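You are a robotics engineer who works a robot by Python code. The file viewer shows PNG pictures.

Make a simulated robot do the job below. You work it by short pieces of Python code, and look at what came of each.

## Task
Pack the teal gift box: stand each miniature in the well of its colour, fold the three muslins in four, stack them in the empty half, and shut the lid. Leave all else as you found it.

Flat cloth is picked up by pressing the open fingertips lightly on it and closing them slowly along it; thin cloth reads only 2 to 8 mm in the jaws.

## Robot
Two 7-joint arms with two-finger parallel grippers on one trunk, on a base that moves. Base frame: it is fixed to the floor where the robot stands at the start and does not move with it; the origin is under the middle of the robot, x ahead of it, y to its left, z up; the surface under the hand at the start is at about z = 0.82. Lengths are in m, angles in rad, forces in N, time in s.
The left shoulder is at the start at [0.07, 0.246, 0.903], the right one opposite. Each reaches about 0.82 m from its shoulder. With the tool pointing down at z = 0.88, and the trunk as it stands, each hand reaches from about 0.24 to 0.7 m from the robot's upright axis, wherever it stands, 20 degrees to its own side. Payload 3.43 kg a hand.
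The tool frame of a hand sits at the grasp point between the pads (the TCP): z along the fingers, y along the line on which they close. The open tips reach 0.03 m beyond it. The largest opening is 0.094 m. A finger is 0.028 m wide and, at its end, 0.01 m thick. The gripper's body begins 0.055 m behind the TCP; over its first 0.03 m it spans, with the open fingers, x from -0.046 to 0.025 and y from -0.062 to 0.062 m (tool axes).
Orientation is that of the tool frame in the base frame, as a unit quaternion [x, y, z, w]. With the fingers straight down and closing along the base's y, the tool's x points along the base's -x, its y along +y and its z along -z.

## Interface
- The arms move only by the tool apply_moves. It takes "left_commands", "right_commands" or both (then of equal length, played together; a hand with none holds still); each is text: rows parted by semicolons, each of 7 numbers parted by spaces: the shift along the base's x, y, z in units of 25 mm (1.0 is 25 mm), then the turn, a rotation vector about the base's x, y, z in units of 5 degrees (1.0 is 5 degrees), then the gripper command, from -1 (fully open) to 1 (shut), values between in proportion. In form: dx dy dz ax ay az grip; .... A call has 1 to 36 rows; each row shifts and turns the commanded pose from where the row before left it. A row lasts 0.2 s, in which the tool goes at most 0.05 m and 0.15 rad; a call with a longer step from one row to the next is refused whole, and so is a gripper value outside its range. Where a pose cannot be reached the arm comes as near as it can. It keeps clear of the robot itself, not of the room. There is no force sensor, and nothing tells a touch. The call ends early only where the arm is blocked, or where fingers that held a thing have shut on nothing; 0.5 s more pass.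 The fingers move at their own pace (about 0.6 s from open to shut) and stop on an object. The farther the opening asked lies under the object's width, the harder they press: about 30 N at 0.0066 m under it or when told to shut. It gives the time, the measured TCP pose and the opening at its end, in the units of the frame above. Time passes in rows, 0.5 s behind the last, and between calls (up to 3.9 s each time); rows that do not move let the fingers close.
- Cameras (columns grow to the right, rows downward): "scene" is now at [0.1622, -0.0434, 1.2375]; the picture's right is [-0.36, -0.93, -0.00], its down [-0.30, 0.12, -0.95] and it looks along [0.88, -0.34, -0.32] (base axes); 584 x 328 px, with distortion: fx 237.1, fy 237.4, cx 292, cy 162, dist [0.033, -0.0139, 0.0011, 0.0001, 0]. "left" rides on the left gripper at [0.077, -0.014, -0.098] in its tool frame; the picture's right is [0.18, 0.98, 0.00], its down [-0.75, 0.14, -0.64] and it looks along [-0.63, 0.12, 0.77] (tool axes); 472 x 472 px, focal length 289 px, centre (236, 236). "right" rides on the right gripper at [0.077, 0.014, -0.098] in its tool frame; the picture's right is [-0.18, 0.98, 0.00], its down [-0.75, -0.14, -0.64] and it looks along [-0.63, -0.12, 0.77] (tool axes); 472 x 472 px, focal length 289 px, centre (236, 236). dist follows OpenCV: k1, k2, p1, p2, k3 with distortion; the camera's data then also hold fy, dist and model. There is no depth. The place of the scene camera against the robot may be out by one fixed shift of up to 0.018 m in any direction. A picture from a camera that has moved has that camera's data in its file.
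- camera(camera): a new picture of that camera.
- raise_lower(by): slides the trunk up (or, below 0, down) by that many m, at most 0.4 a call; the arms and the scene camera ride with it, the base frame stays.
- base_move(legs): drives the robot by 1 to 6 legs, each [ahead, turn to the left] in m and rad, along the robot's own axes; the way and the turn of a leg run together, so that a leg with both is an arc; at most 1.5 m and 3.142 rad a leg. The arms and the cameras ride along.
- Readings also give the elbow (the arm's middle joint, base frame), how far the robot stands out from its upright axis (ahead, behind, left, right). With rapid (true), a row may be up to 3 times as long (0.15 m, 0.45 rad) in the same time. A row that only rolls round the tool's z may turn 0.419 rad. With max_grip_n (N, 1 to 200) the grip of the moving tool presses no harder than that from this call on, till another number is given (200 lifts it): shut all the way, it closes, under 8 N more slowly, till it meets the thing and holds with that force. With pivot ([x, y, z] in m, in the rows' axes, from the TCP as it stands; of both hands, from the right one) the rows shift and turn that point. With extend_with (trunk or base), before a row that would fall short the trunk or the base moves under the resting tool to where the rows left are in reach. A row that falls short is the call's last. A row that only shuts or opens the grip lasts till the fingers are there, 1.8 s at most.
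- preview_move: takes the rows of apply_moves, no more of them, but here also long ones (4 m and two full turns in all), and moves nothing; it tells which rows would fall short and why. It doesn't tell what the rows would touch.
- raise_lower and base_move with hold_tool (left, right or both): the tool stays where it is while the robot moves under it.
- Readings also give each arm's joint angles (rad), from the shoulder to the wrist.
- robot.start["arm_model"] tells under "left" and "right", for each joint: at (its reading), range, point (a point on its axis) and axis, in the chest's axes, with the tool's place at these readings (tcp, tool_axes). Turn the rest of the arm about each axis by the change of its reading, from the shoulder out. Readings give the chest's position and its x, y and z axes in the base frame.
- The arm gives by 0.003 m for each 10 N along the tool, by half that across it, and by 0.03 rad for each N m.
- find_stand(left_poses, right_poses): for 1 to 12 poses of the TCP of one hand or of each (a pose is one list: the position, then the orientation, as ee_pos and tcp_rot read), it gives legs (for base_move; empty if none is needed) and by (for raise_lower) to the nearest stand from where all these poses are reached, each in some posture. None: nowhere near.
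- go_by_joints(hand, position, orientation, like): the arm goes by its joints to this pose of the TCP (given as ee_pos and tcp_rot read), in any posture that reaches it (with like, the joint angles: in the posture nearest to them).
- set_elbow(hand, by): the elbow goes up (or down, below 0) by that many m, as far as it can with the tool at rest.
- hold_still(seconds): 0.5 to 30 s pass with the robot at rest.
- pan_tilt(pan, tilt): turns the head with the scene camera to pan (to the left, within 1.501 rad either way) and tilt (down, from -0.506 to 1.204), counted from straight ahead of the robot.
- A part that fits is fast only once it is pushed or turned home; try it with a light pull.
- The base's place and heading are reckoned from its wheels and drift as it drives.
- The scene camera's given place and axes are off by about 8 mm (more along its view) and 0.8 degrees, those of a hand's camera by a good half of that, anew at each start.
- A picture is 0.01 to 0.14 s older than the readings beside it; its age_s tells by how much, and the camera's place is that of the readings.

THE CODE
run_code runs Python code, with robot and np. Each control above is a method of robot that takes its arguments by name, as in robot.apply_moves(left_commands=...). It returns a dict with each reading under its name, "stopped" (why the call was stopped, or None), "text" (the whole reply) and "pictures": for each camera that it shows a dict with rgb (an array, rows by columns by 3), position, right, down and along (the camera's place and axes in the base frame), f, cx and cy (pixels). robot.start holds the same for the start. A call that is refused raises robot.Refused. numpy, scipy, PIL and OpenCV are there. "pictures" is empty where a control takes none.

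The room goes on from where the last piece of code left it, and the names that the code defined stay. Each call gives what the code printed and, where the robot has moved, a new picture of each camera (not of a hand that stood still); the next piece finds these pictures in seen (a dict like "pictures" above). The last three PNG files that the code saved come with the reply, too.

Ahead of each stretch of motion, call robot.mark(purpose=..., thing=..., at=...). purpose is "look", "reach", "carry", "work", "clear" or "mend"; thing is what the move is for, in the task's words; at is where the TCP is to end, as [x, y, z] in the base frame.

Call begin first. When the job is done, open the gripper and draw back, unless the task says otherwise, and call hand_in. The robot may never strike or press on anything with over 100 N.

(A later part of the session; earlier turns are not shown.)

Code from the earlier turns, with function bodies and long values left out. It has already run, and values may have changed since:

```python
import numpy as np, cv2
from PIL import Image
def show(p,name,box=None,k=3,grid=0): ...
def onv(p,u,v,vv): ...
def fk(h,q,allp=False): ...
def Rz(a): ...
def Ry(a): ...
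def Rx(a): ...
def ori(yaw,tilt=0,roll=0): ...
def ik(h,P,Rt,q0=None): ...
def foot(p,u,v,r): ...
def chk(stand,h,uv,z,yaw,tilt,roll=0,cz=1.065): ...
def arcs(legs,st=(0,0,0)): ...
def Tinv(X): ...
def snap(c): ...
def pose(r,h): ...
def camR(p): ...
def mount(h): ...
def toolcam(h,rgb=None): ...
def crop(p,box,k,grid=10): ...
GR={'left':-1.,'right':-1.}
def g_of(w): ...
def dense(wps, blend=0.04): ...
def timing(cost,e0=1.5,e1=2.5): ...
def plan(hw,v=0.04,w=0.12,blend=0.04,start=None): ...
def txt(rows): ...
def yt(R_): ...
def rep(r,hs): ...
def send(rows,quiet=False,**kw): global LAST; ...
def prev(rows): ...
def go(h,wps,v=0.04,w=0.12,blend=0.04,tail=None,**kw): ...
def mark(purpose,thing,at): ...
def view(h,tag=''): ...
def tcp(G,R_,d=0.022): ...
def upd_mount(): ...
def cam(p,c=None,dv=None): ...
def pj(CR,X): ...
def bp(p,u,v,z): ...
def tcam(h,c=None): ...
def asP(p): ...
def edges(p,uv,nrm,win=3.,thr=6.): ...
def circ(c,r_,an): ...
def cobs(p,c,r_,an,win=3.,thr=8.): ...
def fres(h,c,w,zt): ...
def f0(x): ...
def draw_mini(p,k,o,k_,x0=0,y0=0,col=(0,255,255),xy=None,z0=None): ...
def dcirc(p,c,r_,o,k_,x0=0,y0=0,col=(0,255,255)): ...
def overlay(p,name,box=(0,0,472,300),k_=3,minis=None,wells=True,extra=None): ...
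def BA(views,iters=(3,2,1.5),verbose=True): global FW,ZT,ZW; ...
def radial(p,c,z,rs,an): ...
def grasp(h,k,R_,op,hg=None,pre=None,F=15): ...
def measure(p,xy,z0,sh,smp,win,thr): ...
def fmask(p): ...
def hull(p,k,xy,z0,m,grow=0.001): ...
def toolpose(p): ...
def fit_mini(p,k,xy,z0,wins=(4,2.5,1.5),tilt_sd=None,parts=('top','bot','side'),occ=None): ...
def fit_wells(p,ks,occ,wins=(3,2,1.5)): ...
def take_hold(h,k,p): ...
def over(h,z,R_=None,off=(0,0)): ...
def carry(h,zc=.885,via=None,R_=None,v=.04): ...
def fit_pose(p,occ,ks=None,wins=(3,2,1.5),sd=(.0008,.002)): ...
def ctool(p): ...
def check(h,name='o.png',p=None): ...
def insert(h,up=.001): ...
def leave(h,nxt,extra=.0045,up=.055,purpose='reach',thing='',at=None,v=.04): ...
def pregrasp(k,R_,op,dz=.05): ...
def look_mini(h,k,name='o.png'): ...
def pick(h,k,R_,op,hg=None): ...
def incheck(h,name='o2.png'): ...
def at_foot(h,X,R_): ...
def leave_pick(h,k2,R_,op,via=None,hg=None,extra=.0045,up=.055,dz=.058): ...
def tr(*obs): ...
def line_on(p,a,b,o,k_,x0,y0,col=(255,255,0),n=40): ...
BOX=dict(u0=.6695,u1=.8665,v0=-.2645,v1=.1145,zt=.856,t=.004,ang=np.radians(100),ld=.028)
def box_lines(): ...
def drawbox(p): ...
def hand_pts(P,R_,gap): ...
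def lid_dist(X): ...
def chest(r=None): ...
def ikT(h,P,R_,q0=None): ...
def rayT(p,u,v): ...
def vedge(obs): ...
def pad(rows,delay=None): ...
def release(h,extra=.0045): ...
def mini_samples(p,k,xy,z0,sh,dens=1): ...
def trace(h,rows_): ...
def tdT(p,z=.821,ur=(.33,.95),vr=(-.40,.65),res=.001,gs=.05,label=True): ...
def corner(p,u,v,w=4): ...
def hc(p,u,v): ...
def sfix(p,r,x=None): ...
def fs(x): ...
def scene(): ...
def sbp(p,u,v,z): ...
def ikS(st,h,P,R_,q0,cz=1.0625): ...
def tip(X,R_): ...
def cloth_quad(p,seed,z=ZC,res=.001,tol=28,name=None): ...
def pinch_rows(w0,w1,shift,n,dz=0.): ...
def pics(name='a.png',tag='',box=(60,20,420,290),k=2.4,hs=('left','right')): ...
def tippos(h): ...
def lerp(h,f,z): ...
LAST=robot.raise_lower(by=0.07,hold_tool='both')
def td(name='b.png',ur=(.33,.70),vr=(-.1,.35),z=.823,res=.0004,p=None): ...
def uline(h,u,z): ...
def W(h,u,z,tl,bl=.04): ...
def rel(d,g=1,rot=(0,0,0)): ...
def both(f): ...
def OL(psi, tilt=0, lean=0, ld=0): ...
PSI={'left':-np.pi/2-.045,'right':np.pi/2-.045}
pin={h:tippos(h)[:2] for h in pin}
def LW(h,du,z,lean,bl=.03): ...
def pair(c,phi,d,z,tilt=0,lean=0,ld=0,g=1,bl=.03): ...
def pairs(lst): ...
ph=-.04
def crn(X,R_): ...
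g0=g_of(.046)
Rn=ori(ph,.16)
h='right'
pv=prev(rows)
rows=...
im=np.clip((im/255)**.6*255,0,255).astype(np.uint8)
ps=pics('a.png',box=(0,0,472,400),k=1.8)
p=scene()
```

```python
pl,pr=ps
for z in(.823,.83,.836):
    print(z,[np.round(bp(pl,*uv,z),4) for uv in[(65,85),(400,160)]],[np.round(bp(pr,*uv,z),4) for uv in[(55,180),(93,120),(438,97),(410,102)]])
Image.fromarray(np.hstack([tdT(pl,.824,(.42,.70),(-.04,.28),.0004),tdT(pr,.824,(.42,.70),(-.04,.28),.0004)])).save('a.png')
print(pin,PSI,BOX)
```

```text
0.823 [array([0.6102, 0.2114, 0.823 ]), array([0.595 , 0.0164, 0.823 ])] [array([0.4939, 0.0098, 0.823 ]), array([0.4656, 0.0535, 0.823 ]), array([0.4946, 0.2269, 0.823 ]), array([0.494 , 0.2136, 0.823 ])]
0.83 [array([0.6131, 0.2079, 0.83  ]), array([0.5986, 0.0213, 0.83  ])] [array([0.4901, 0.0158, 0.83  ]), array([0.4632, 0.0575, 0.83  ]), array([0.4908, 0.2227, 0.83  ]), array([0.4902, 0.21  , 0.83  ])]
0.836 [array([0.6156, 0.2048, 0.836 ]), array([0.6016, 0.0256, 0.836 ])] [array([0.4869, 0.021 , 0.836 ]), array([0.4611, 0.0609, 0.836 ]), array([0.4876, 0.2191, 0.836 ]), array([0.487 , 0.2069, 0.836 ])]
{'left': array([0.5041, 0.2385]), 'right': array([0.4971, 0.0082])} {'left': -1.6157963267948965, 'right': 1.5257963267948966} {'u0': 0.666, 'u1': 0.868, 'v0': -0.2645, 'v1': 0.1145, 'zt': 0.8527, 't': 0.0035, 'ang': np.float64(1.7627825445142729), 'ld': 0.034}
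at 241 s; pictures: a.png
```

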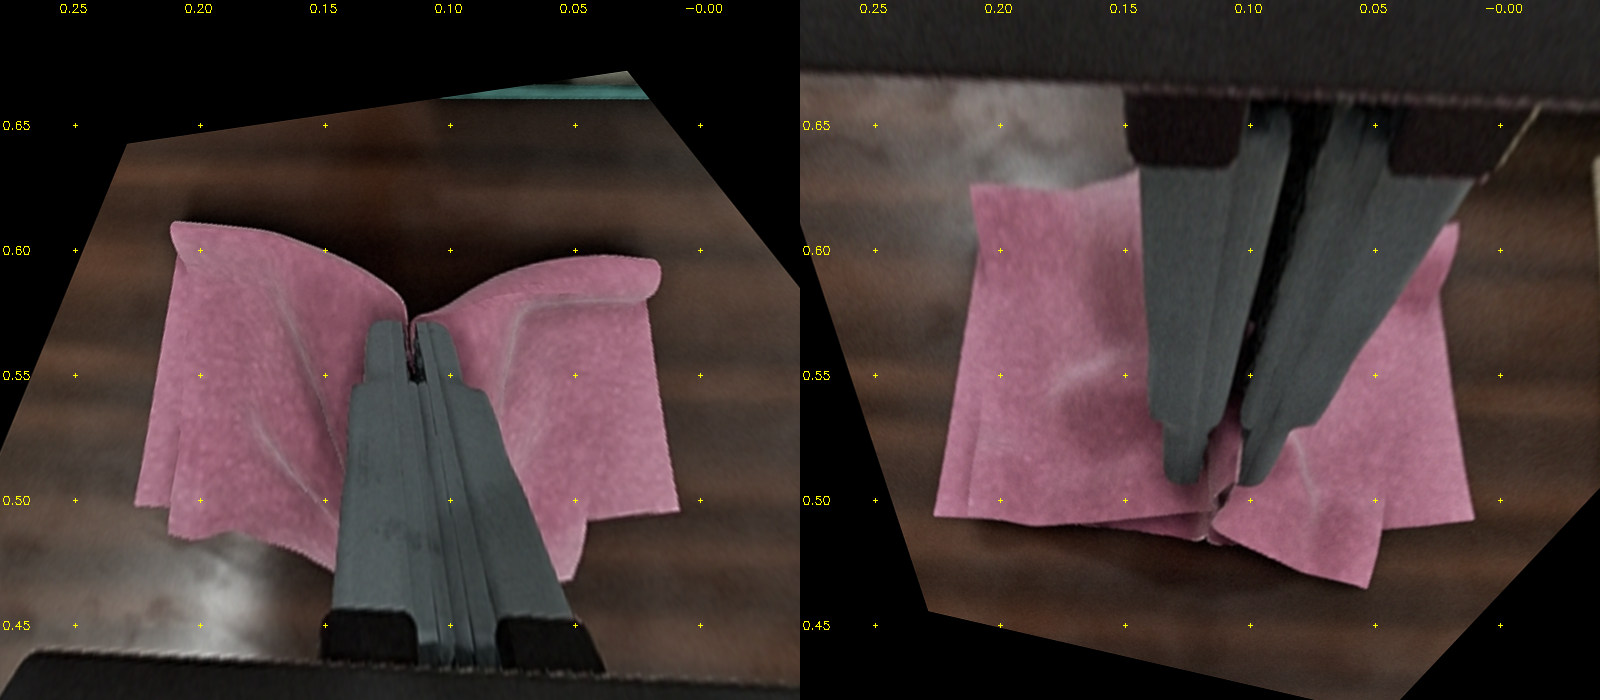

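```python
mark('mend','pink muslin',[.607,.115,.885])
g3=g_of(.03);g4=g_of(.042)
st={h:pose(LAST,h) for h in('left','right')}
r1=plan({h:[(st[h][0]+[0,0,-.018],None,1)] for h in st},v=.02)
for h in r1: r1[h].append(rel([0,0,0],g3))
st2={h:(st[h][0]+[0,0,-.018],st[h][1]) for h in st}
w=[pair((.541,.12),-.02,.10,.878,.09,g=g3),pair((.565,.118),.65,.135,.885,.05,g=g4),pair((.595,.116),1.3,.155,.88,0,g=g4),pair((.606,.115),1.50,.16,.86,0,g=g4)]
r2=plan(pairs(w),v=.04,w=.14,start=st2)
rows={h:r1[h]+r2[h] for h in r1}
print(len(rows['left']),prev(rows)[:400])
```

```text
18 every row is in reach
at 241 s; pictures: scene
```

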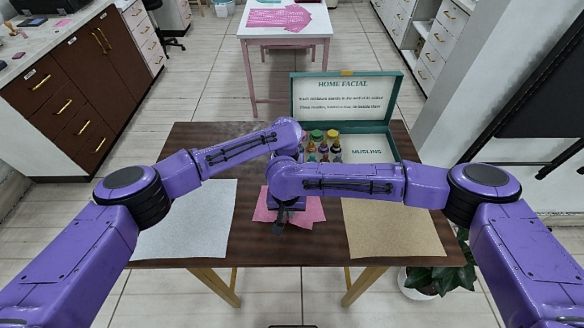

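```python
send(rows)
ps=pics('a.png',box=(40,0,440,330),k=2.1)
Image.fromarray(np.hstack([tdT(p_,.824,(.44,.70),(-.04,.28),.0004) for p_ in ps])).save('b.png')
```

```text
t 245.4 rows 18
  left [0.6123 0.1952 0.8895] yaw/tilt/roll [-1.64  -0.007  0.   ] gap 0.0419 q [ 1.39  0.35  1.42  1.22 -1.21 -1.57 -0.27] elb [0.39 0.43 1.17]
  right [0.5993 0.0349 0.8905] yaw/tilt/roll [ 1.499  0.005 -0.006] gap 0.0416 q [ 1.21  0.37  1.68  1.29 -1.35 -1.75 -0.04] elb [ 0.37 -0.21  1.13]
at 245 s; pictures: scene, right, left, a.png, b.png
```

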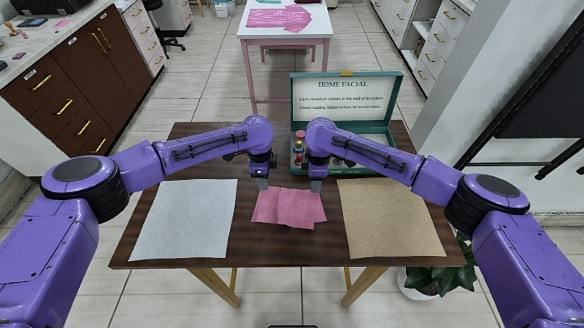

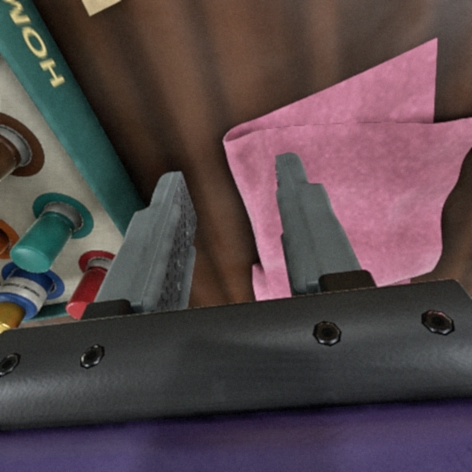

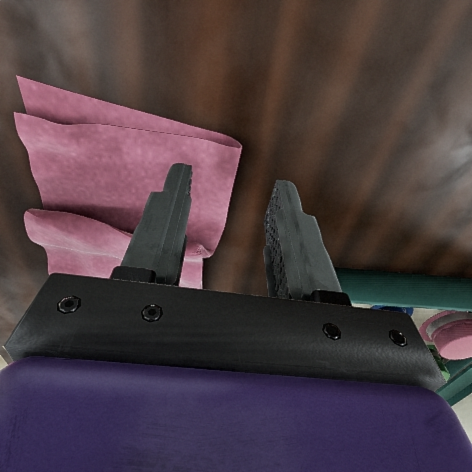

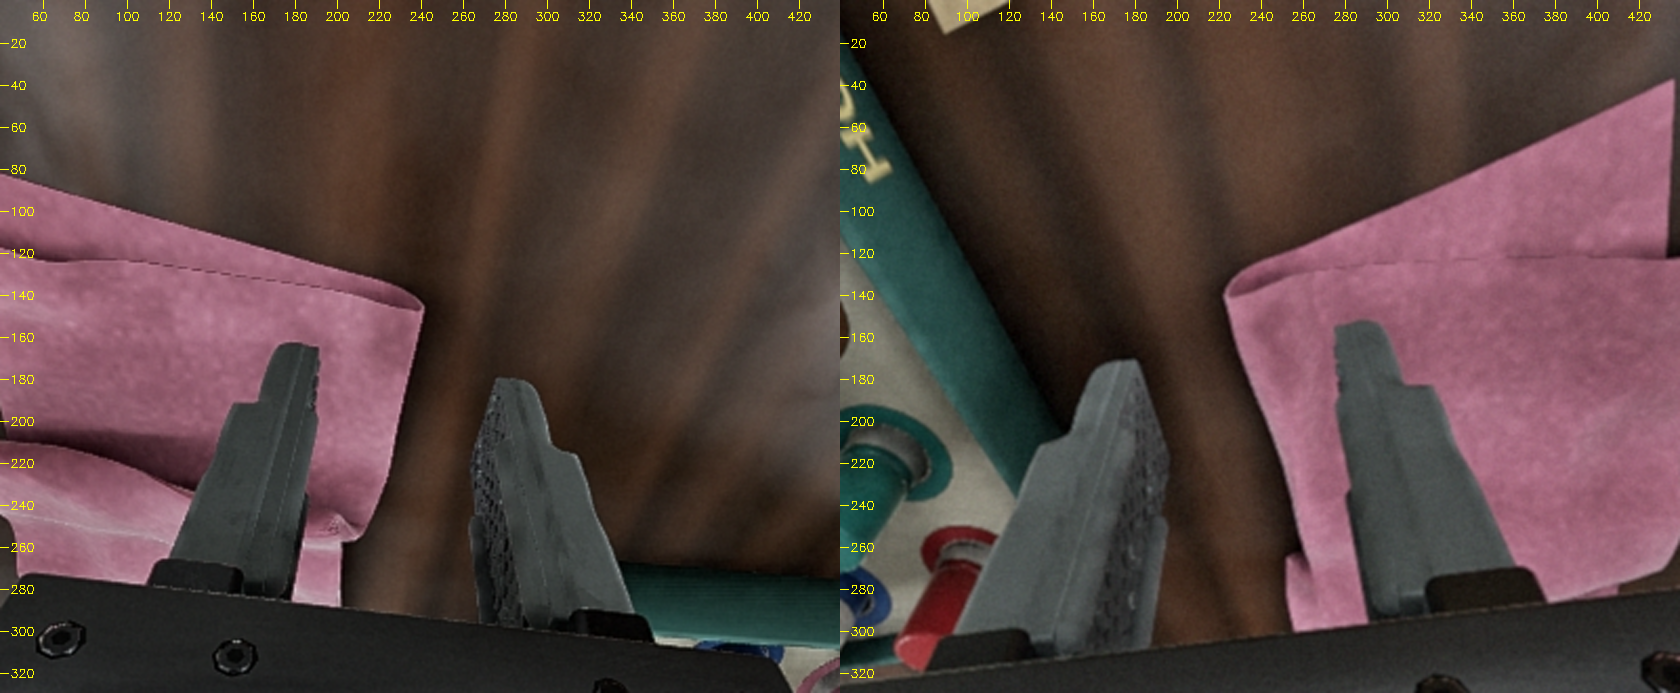

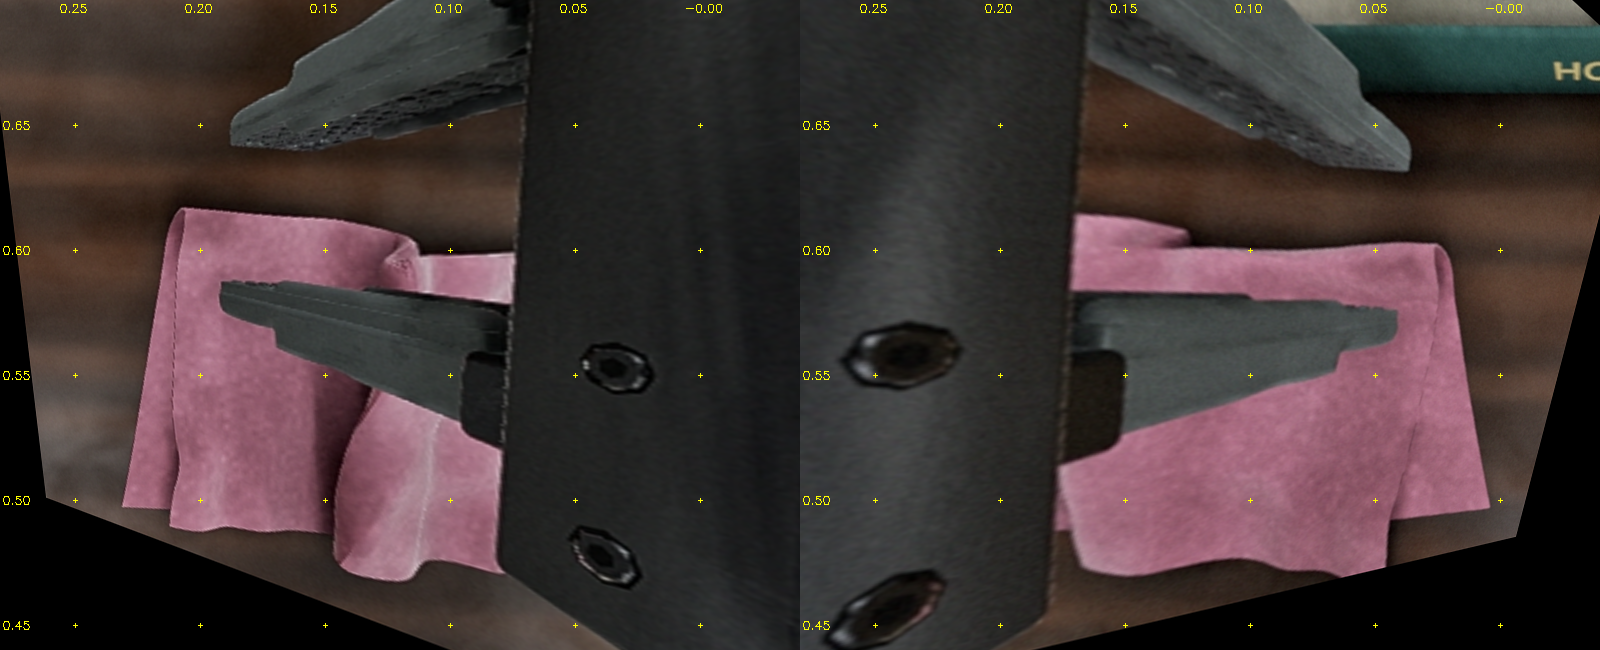

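```python
p=td('b.png',ur=(.42,.68),vr=(-.04,.28),z=.823,res=.0003)
pl,pr=ps
for z in(.822,.826):
    print('L',[np.round(bp(pl,*uv,z)[:2],4) for uv in[(17,75),(14,113),(241,146),(215,137),(215,132)]])
    print('R',[np.round(bp(pr,*uv,z)[:2],4) for uv in[(437,38),(223,139),(260,126),(260,117),(435,122)]])
```

```text
L [array([0.4968, 0.2308]), array([0.4884, 0.2108]), array([0.6169, 0.2065]), array([0.6009, 0.2102]), array([0.6007, 0.2131])]
R [array([0.4958, 0.0051]), array([0.6023, 0.0255]), array([0.581 , 0.0237]), array([0.5801, 0.019 ]), array([0.49  , 0.0451])]
L [array([0.4994, 0.2319]), array([0.4911, 0.2123]), array([0.6166, 0.2081]), array([0.601 , 0.2117]), array([0.6008, 0.2146])]
R [array([0.498 , 0.0041]), array([0.6018, 0.024 ]), array([0.581 , 0.0222]), array([0.58  , 0.0177]), array([0.4923, 0.0431])]
at 245 s; pictures: b.png
```

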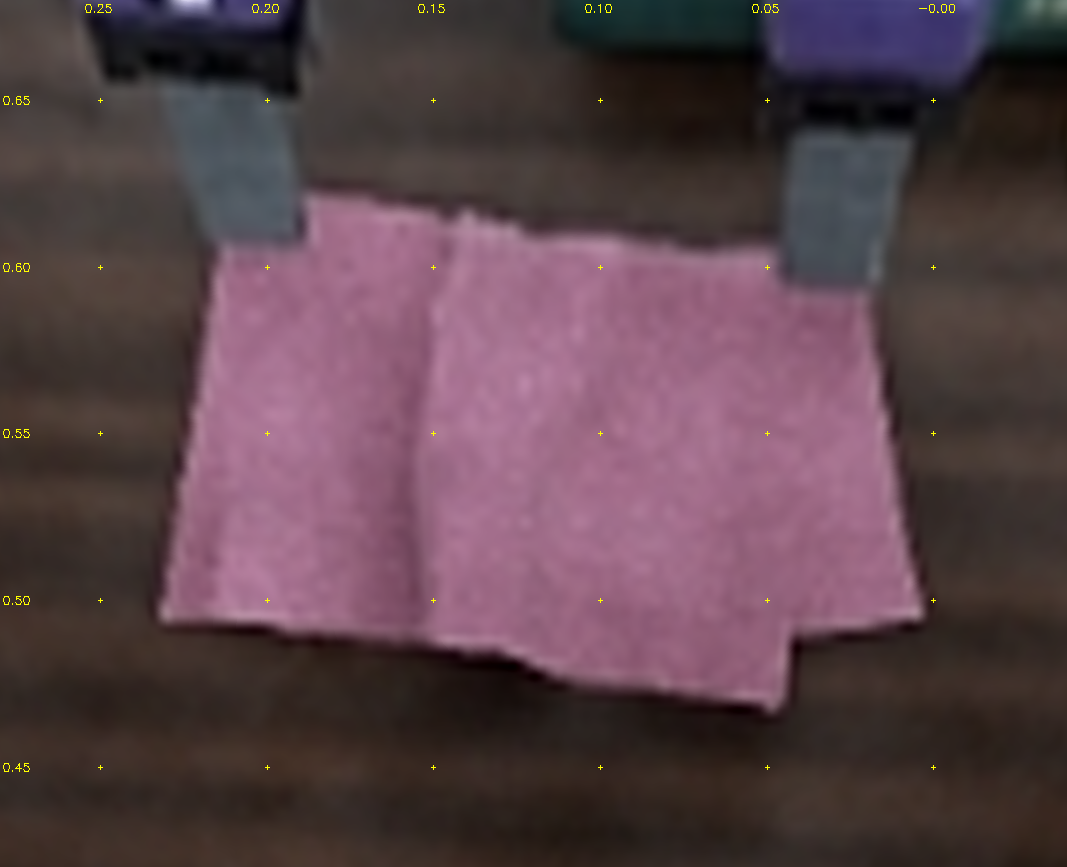

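```python
mark('mend','pink muslin',[.608,.115,.85])
RL=OL(-np.pi/2-.03);RR=OL(np.pi/2-.05)
wl,wr=.042,.058
r={'left':plan({'left':[(tip([.615,.195,.834],RL),RL,g_of(wl),.006),(tip([.615,.195,.8198],RL),RL,g_of(wl))]},v=.018)['left'],
   'right':plan({'right':[(tip([.588,.044,.838],RR),RR,g_of(wr),.006),(tip([.588,.044,.8195],RR),RR,g_of(wr))]},v=.018)['right']}
r=pad(r)
n=9
for i in range(1,n+1):
    r['right'].append(rel([.013/n,-.009/n,0],g_of(wr-(wr-.013)*i/n)))
    r['left'].append(rel([0,0,0],g_of(wl-(wl-.013)*max(0,i-3)/(n-3))))
for h in r: r[h]+=[rel([0,0,0],1)]
print(len(r['left']),prev(r)[:60])
send(r)
ps=pics('a.png',box=(40,0,440,330),k=2.1)
print(tippos('left'),tippos('right'))
```

```text
15 every row is in reach
t 253.6 rows 15
  left [0.6145 0.194  0.8528] yaw/tilt/roll [-1.604 -0.     0.003] gap 0.0026 q [ 1.32  0.3   1.42  1.13 -1.26 -1.5  -0.3 ] elb [0.39 0.42 1.15]
  right [0.6013 0.0353 0.8516] yaw/tilt/roll [ 1.525 -0.002  0.007] gap 0.0022 q [ 1.16  0.32  1.66  1.19 -1.4  -1.67 -0.14] elb [ 0.37 -0.2   1.11]
[0.6146 0.194  0.8228] [0.6011 0.0352 0.8216]
at 254 s; pictures: scene, right, left, a.png
```

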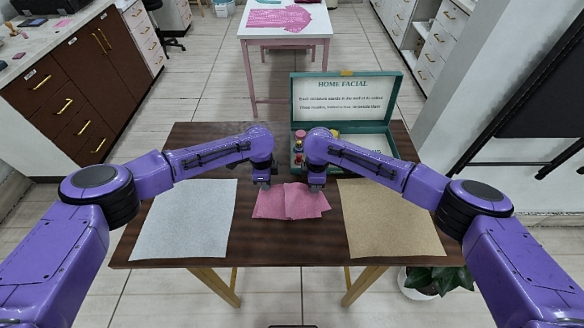

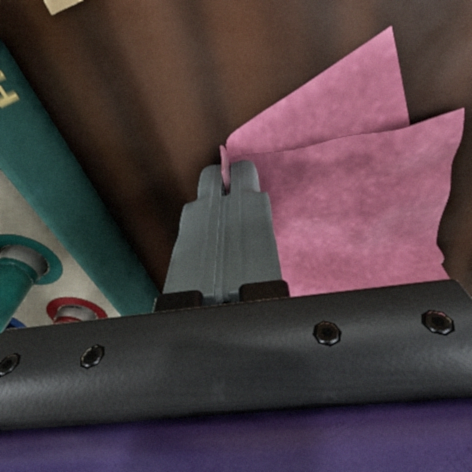

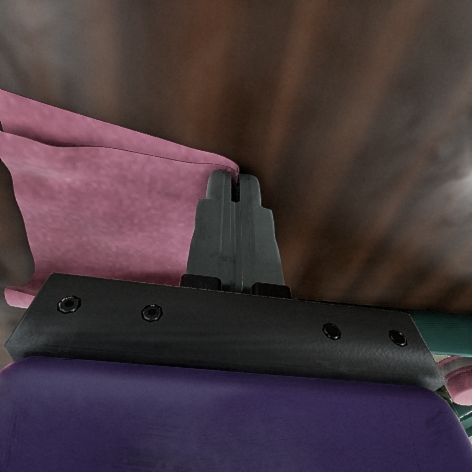

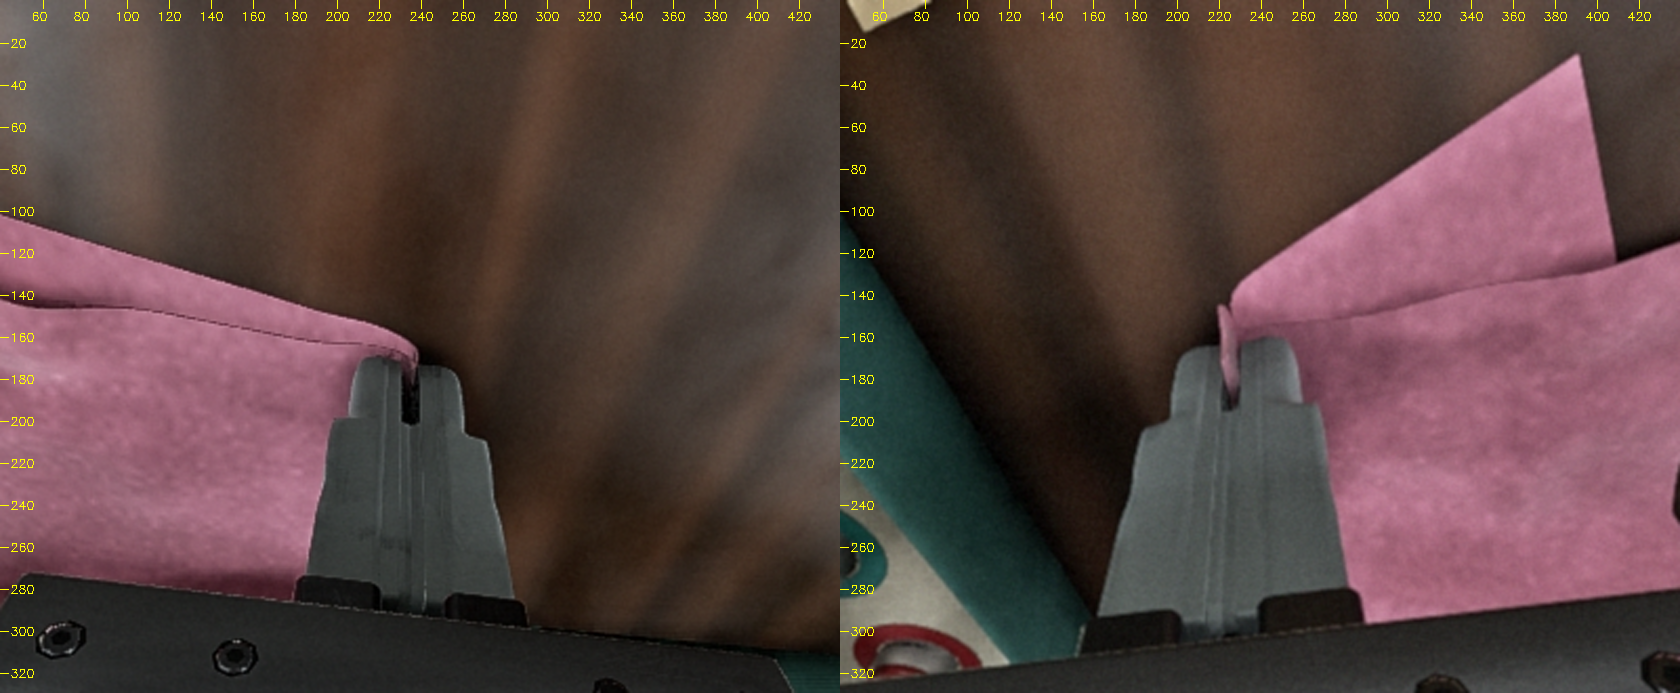

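```python
pl,pr=ps
print('R',[np.round(bp(pr,*uv,.823)[:2],4) for uv in[(391,26),(464,108),(225,140)]])
p=scene()
Image.fromarray(np.hstack([tdT(p_,.823,(.44,.66),(-.04,.28),.0005) for p_ in(pl,p,pr)])).save('b.png')
```

```text
R [array([ 0.5345, -0.0133]), array([0.5038, 0.0206]), array([0.5979, 0.0114])]
at 254 s; pictures: b.png
```

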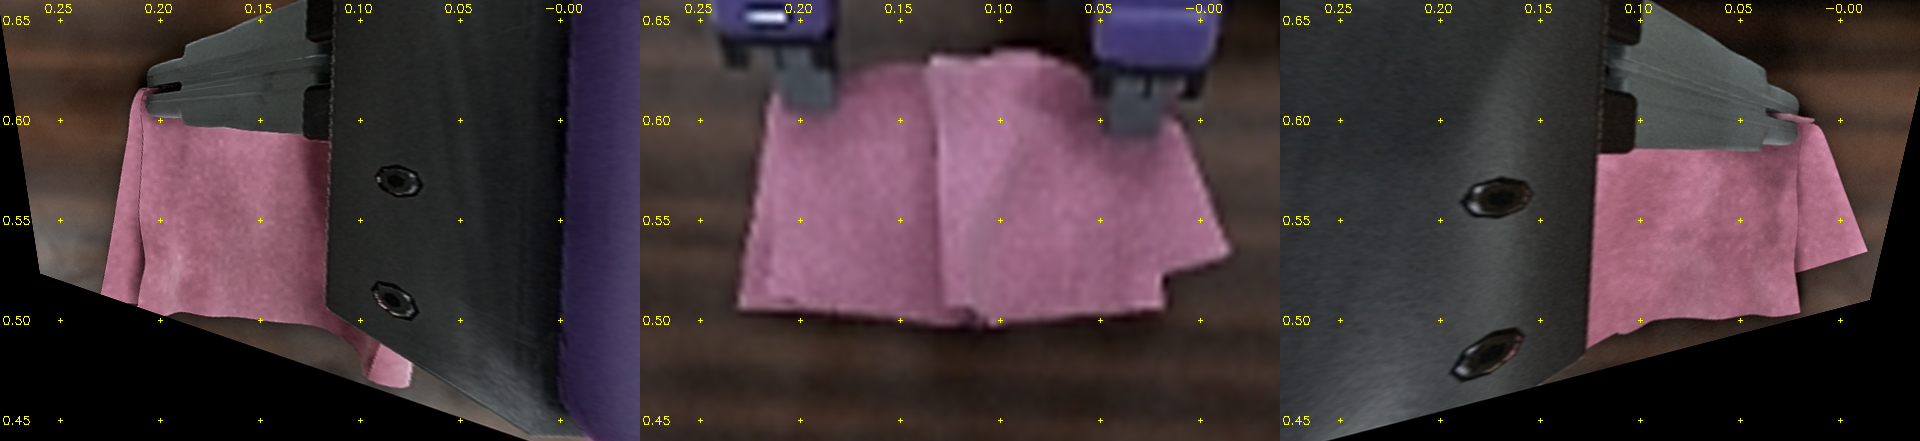

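```python
mark('mend','pink muslin',[.60,.115,1.0])
def hp(h,u,v,z,lean,g=1,bl=.03,dpsi=0,ld=0):
    R_=OL((-1 if h=='left' else 1)*np.pi/2+dpsi,0,lean,ld);return (tip([u,v,z],R_),R_,g,bl)
r=plan({'left':[hp('left',.607,.212,.885,.12),hp('left',.612,.223,.975,.3)],
        'right':[hp('right',.603,.017,.872,.12),hp('right',.617,.007,.958,.3)]},v=.025)
print(len(r['left']),prev(r)[:200])
for h in r: print(h,min(lid_dist(hand_pts(P,R_,g)) for P,R_,g in trace(h,r[h])))
```

```text
9 every row is in reach
left 0.20649111912612392
right 0.21142884272145573
at 254 s; pictures: scene
```

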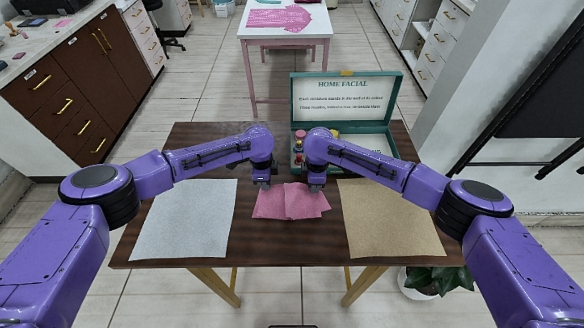

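```python
send(r)
ps=pics('a.png',box=(0,0,472,330),k=1.8)
p=scene();show(p,'c.png',(200,120,390,260),6)
print(tippos('left'),tippos('right'))
```

```text
t 256.1 rows 9
  left [0.604  0.2236 1.0005] yaw/tilt/roll [-1.567  0.003  0.295] gap 0.0026 q [ 1.57  0.62  1.46  1.7  -1.38 -1.58  0.02] elb [0.36 0.5  1.22]
  right [0.6088 0.0067 0.9847] yaw/tilt/roll [ 1.568  0.    -0.302] gap 0.0022 q [ 1.34  0.59  1.7   1.66 -1.5  -1.73  0.04] elb [ 0.36 -0.27  1.17]
[0.6128 0.2235 0.9718] [0.6177 0.0067 0.9561]
at 258 s; pictures: scene, right, left, a.png, c.png
```

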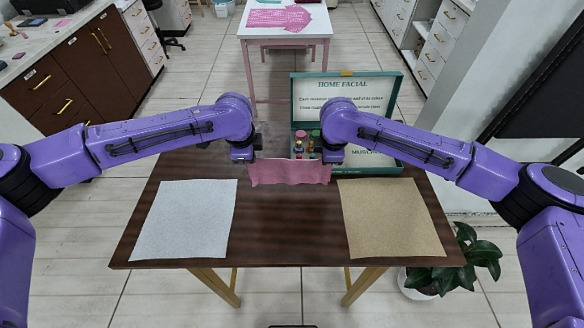

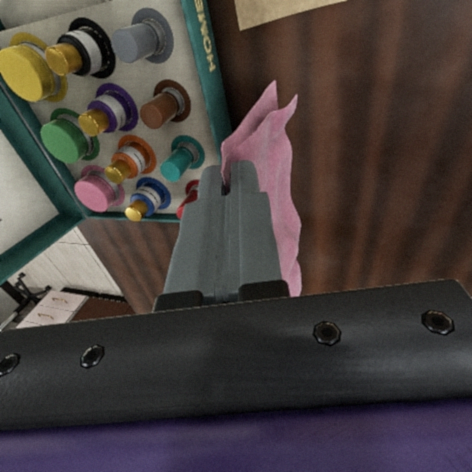

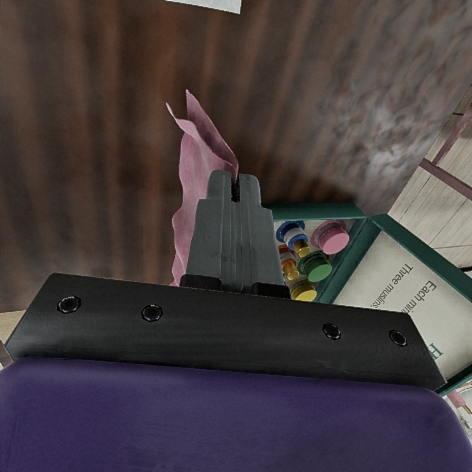

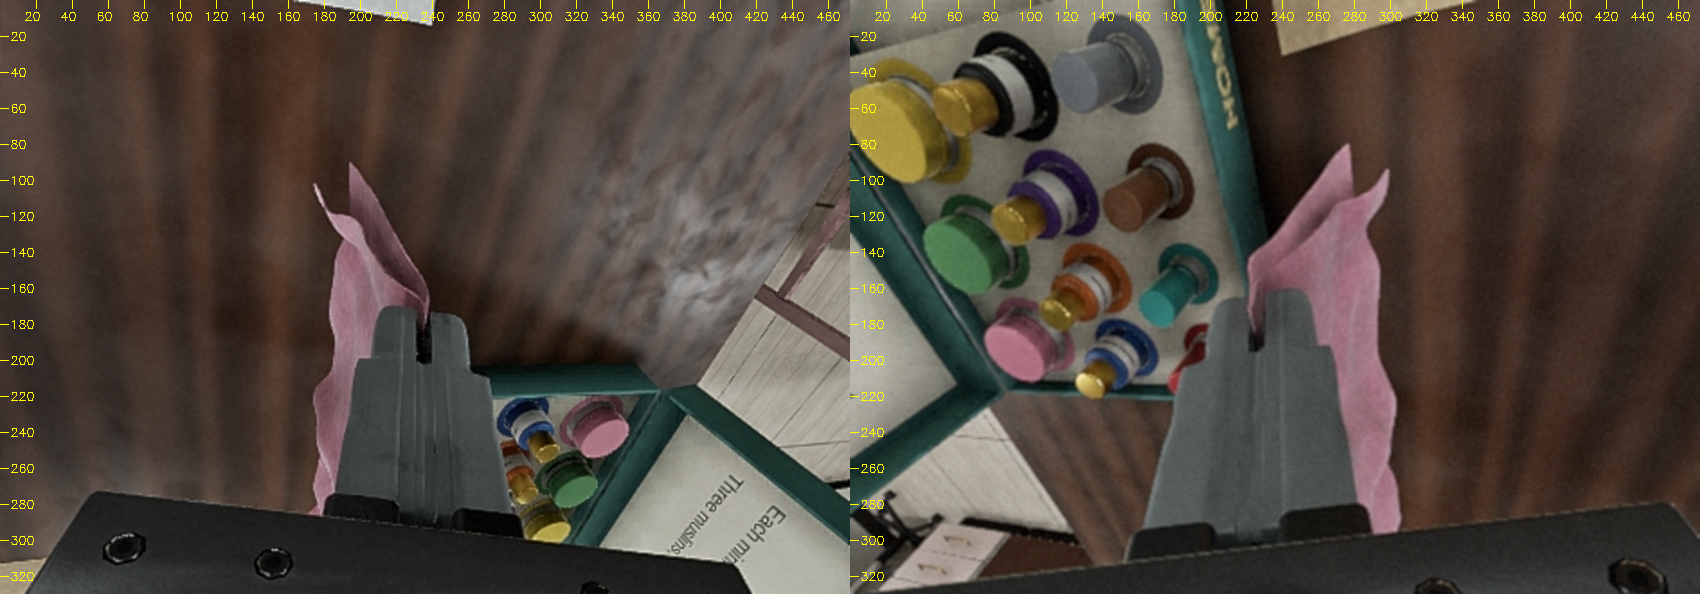

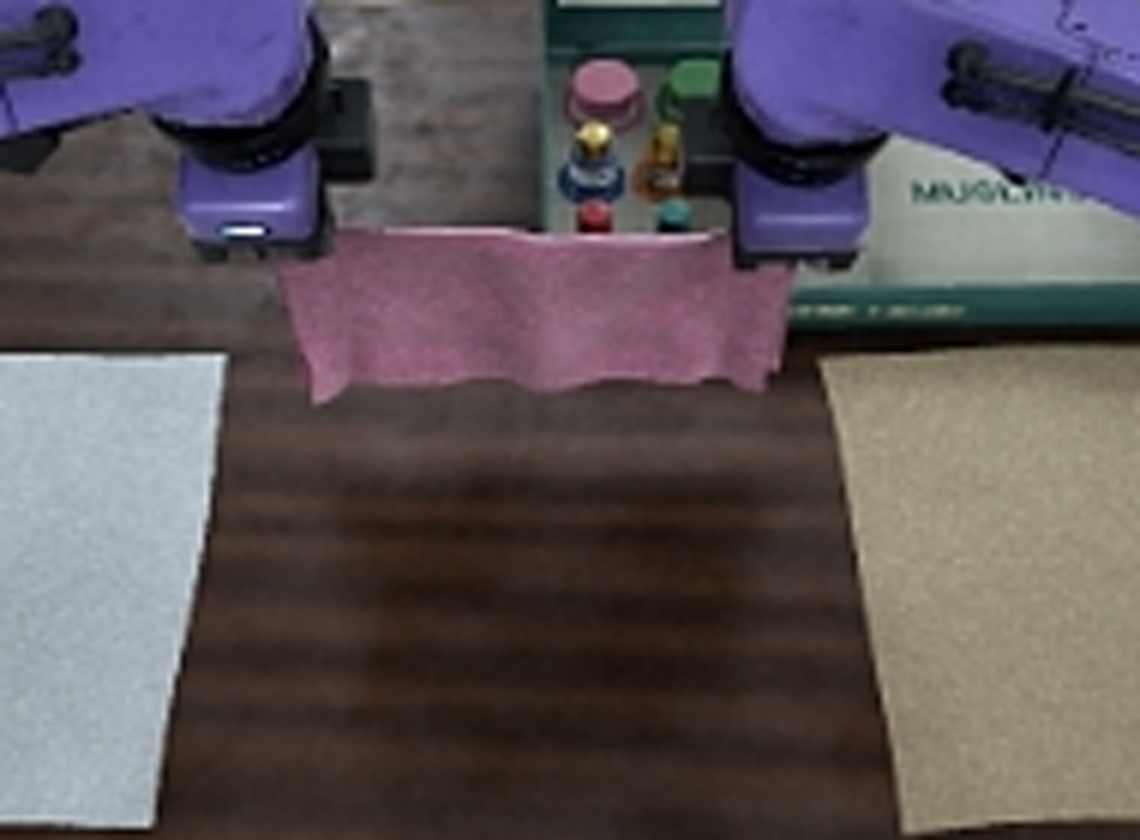

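```python
def tri2(obs):
    A=np.zeros((3,3));b=np.zeros(3);rs=[]
    for p_,uv in obs:
        f=bp if 'hand' in p_ else sbp
        a0=np.array(f(p_,*uv,.82));a1=np.array(f(p_,*uv,.95));d=(a1-a0)/np.linalg.norm(a1-a0);M=np.eye(3)-np.outer(d,d);A+=M;b+=M@a0;rs.append((M,a0))
    X=np.linalg.solve(A,b);return np.round(X,4),[round(float(np.linalg.norm(M@(X-a))),4) for M,a in rs]
pl,pr=ps
print('L near',tri2([(pl,(175,102)),(p,(252,187.3))]))
print('R near',tri2([(pr,(299,94)),(p,(327,185))]))
print('R far',tri2([(pr,(277,80)),(p,(329.6,181.6))]))
for z in(.86,.87,.88): print('L far',bp(pl,194,90,z))
```

```text
L near (array([0.598 , 0.2321, 0.8531]), [0.0026, 0.0026])
R near (array([ 0.5987, -0.0046,  0.8575]), [0.0005, 0.0005])
R far (array([ 0.6128, -0.0145,  0.856 ]), [0.0006, 0.0006])
L far [0.6124 0.2423 0.86  ]
L far [0.6102 0.2449 0.87  ]
L far [0.608  0.2475 0.88  ]
at 258 s; pictures: none, as the robot has not moved
```

```python
mark('mend','pink muslin',[.445,.115,.854])
g2=g_of(.018)
WL=[hp('left',.60,.223,.944,.33,bl=.02),hp('left',.545,.223,.924,.42),hp('left',.49,.223,.875,.58),hp('left',.457,.223,.8315,.7)]
WR=[hp('right',.605,.007,.928,.33,bl=.02),hp('right',.555,.007,.909,.42),hp('right',.505,.007,.866,.58),hp('right',.476,.007,.8315,.7)]
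r1=plan({'left':WL,'right':WR},v=.018)
for h in r1: r1[h].append(rel([-.001,0,.006],g2))
st={'left':(WL[-1][0]+[-.001,0,.006],WL[-1][1]),'right':(WR[-1][0]+[-.001,0,.006],WR[-1][1])}
GR0=dict(GR);GR['left']=GR['right']=g2
r2=plan({'left':[hp('left',.42,.223,.858,.7,g2)],'right':[hp('right',.42,.007,.862,.7,g2)]},v=.02,start=st)
GR.update(GR0)
rows={h:r1[h]+r2[h] for h in r1}
print(len(rows['left']),prev(rows)[:300])
for h in rows: print(h,min(hand_pts(P,R_,g)[:,2].min() for P,R_,g in trace(h,rows[h])))
```

```text
22 every row is in reach
left 0.8250578231276231
right 0.8250578231276231
at 258 s; pictures: scene
```

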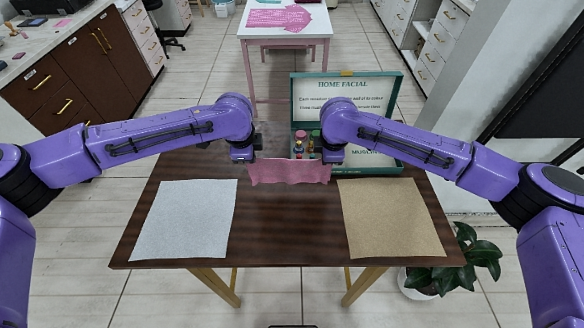

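```python
send(rows)
ps=pics('a.png',box=(0,0,472,330),k=1.8)
p=td('b.png',ur=(.36,.66),vr=(-.06,.29),z=.823,res=.00035)
```

```text
t 262.6 rows 22
  left [0.4005 0.2233 0.8814] yaw/tilt/roll [-1.567  0.006  0.703] gap 0.0179 q [ 1.2   0.77  1.12  2.38 -2.41 -1.82  0.89] elb [0.32 0.54 1.13]
  right [0.4005 0.007  0.8852] yaw/tilt/roll [ 1.571 -0.    -0.699] gap 0.0182 q [ 0.92  0.81  1.38  2.38 -2.46 -1.87  0.72] elb [ 0.28 -0.32  1.08]
at 263 s; pictures: scene, right, left, a.png, b.png
```

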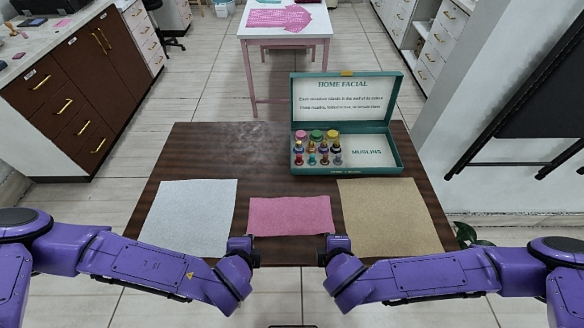

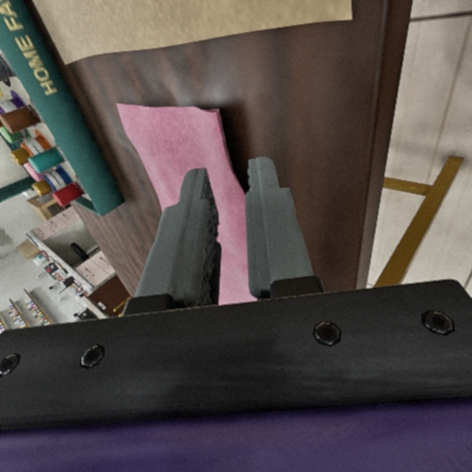

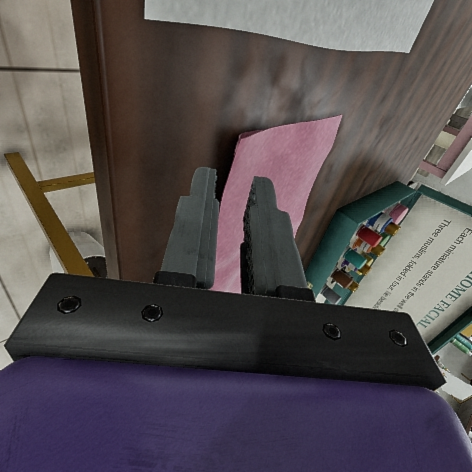

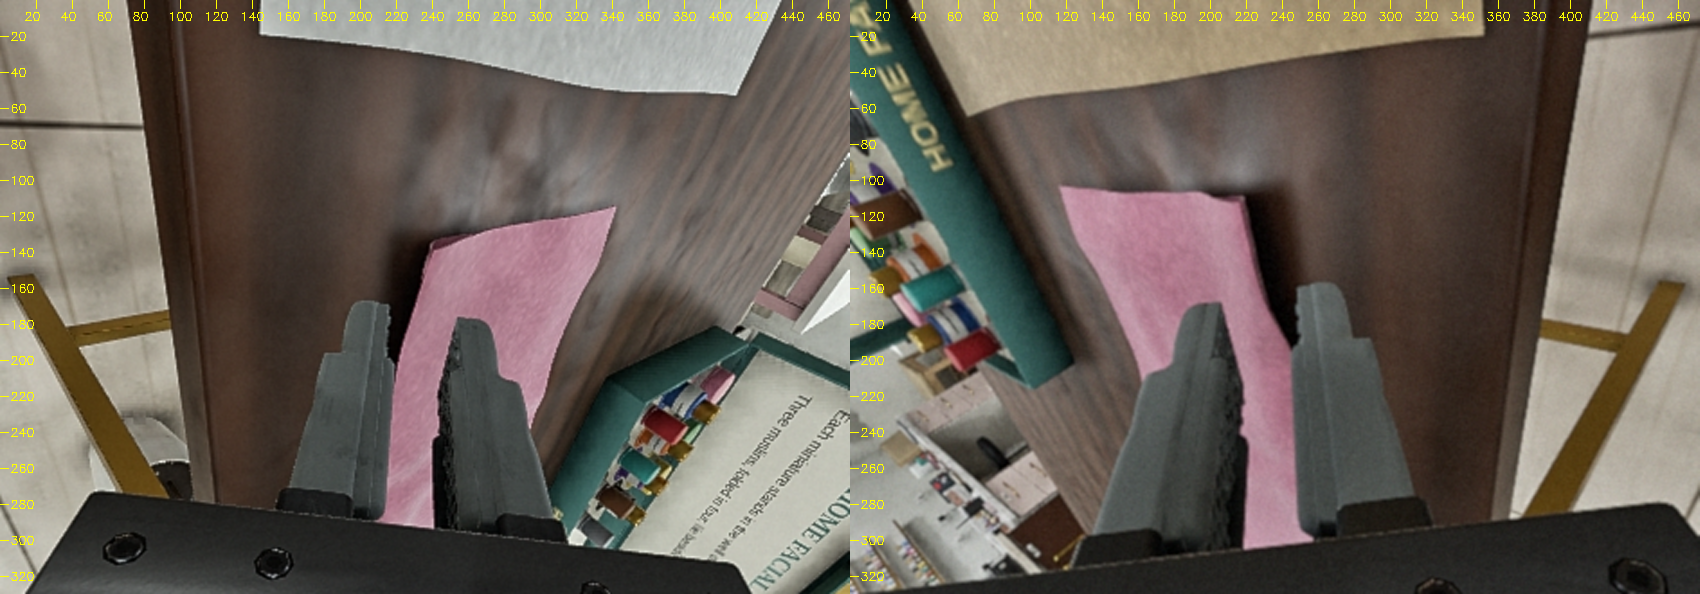

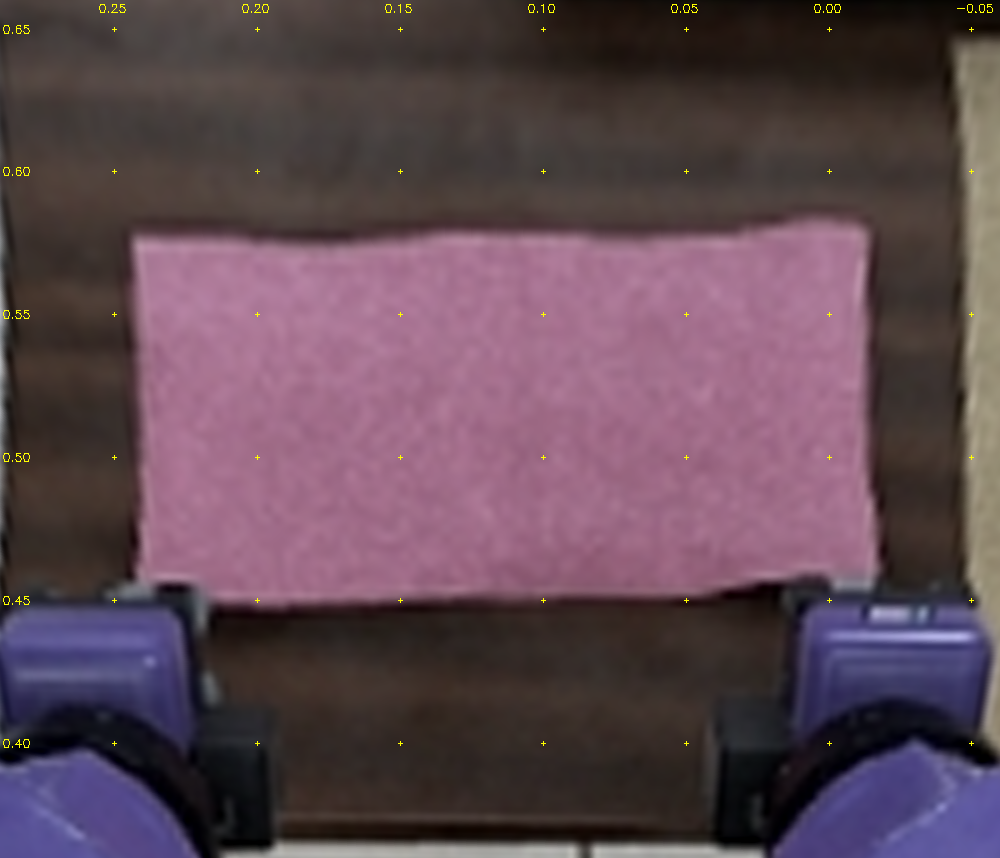

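```python
pl,pr=ps
Image.fromarray(np.vstack([crop(pl,(220,95,360,175),9,10),crop(pr,(105,85,245,165),9,10)])).save('a.png')
show(p,'c.png',(240,188,344,244),11,10)
```

```text
at 263 s; pictures: a.png, c.png
```

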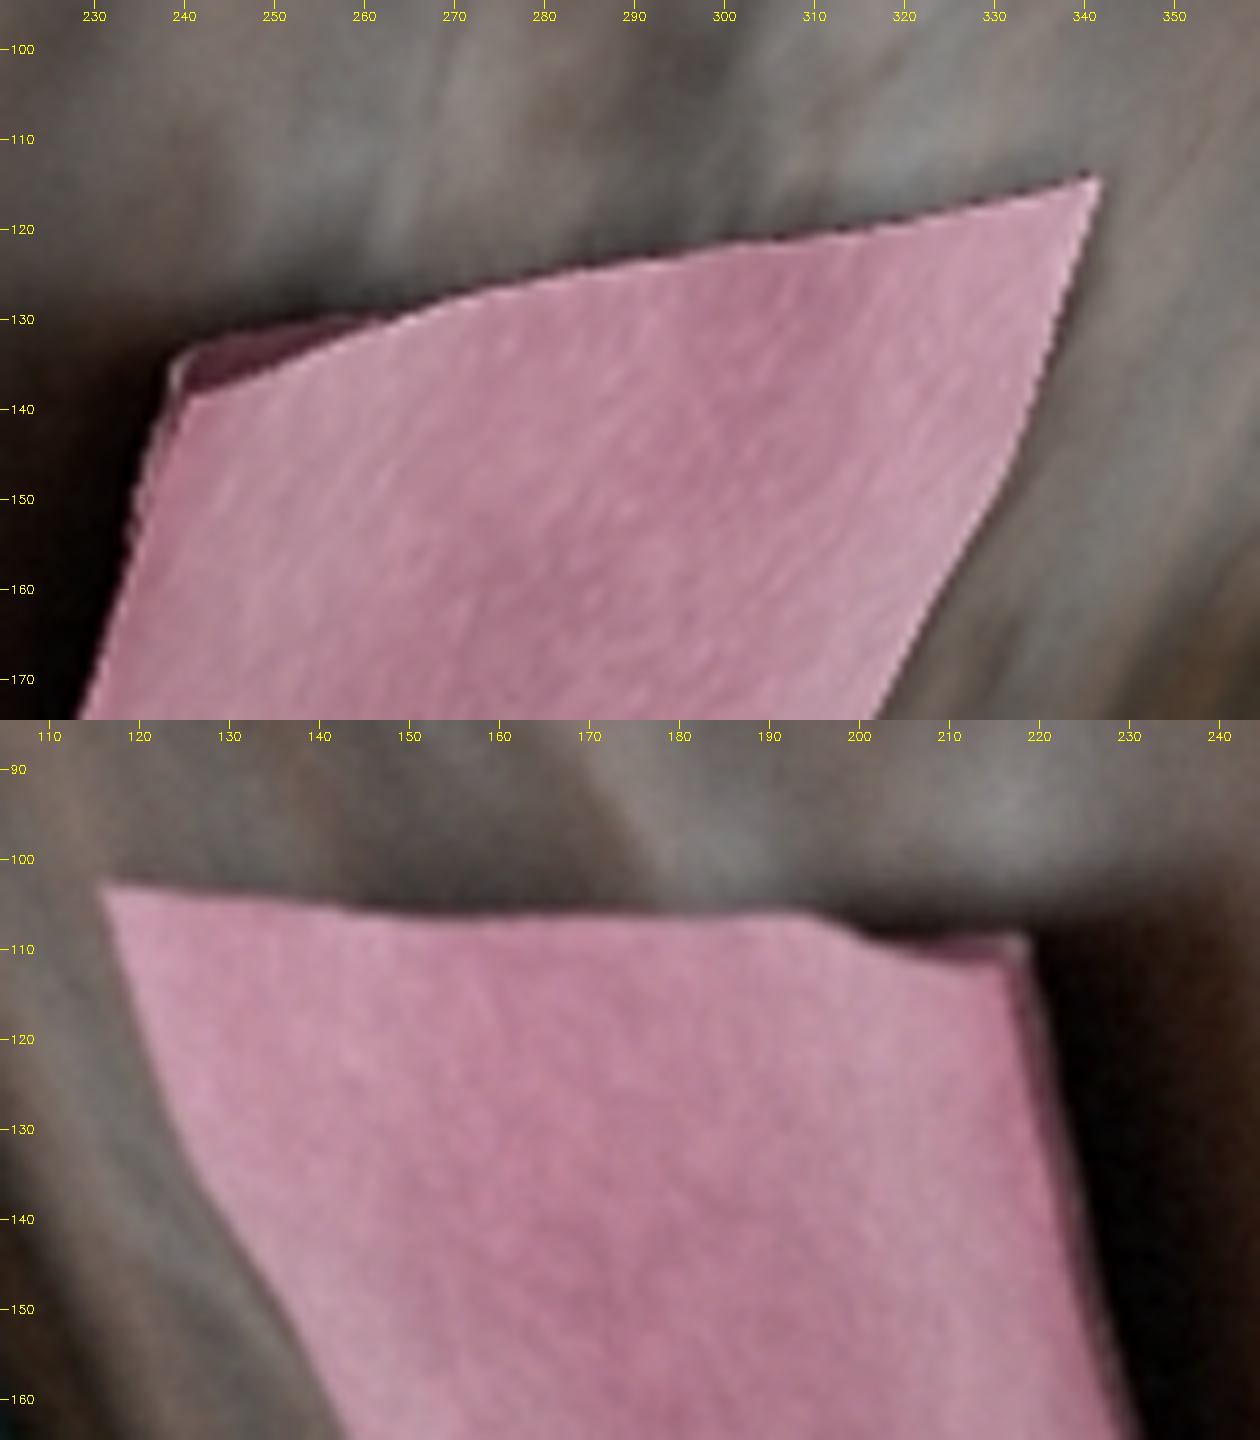

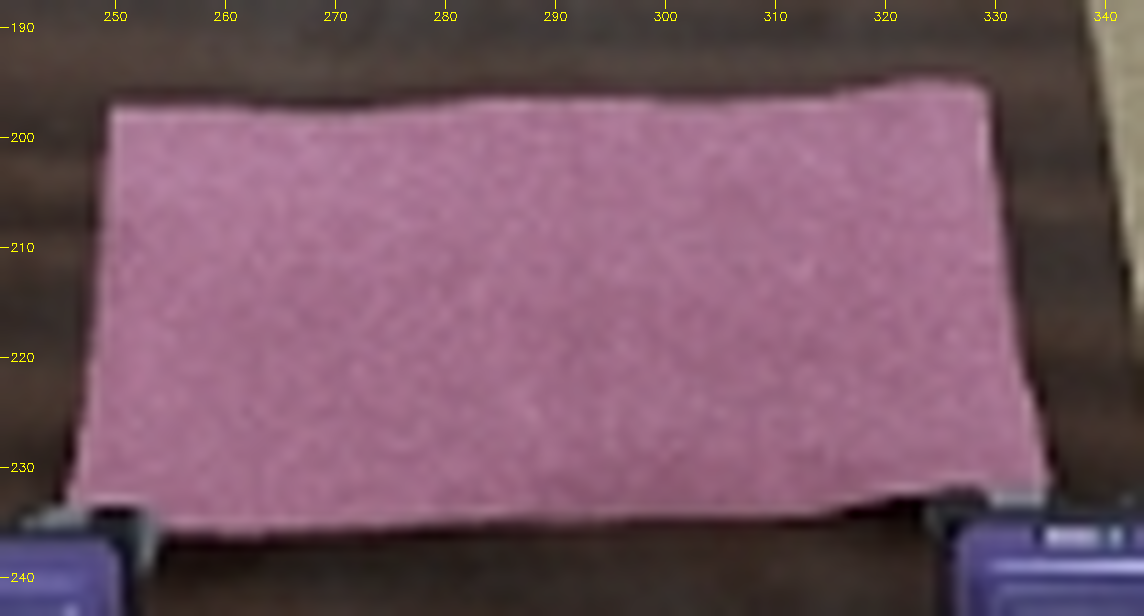

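```python
def nf(uf,un,v,z,tf,tn,g,bl=.03,ph=0):
    Rf=OL(ph-np.pi,tf);Rn=OL(ph,tn)
    return {'left':(tip([uf,v+np.tan(ph)*(uf-un)/2,z],Rf),Rf,g,bl),'right':(tip([un,v-np.tan(ph)*(uf-un)/2,z],Rn),Rn,g,bl)}
g5=g_of(.044)
for uf,un,tf,tn in[(.556,.462,0,.12),(.556,.462,0,.16),(.556,.462,0,.2),(.56,.46,0,.08),(.56,.46,0,.12),(.552,.464,0,.22)]:
    w=[pair((.45,.114),1.25,.19,.895,0,.42,0,g5),pair((.495,.114),.6,.14,.895,.05,.12,0,g5),nf(uf+.003,un-.003,.114,.865,tf,tn,g5),nf(uf,un,.114,.83,tf,tn,g5)]
    r=plan(pairs(w),v=.04,w=.14)
    t=prev(r);print(uf,un,tf,tn,len(r['left']),t[:230].replace('\n',' | '))
```

```text
0.556 0.462 0 0.12 16 every row is in reach
0.556 0.462 0 0.16 16 every row is in reach
0.556 0.462 0 0.2 16 every row is in reach
0.56 0.46 0 0.08 16 every row is in reach
0.56 0.46 0 0.12 16 every row is in reach
0.552 0.464 0 0.22 16 every row is in reach
at 263 s; pictures: scene
```

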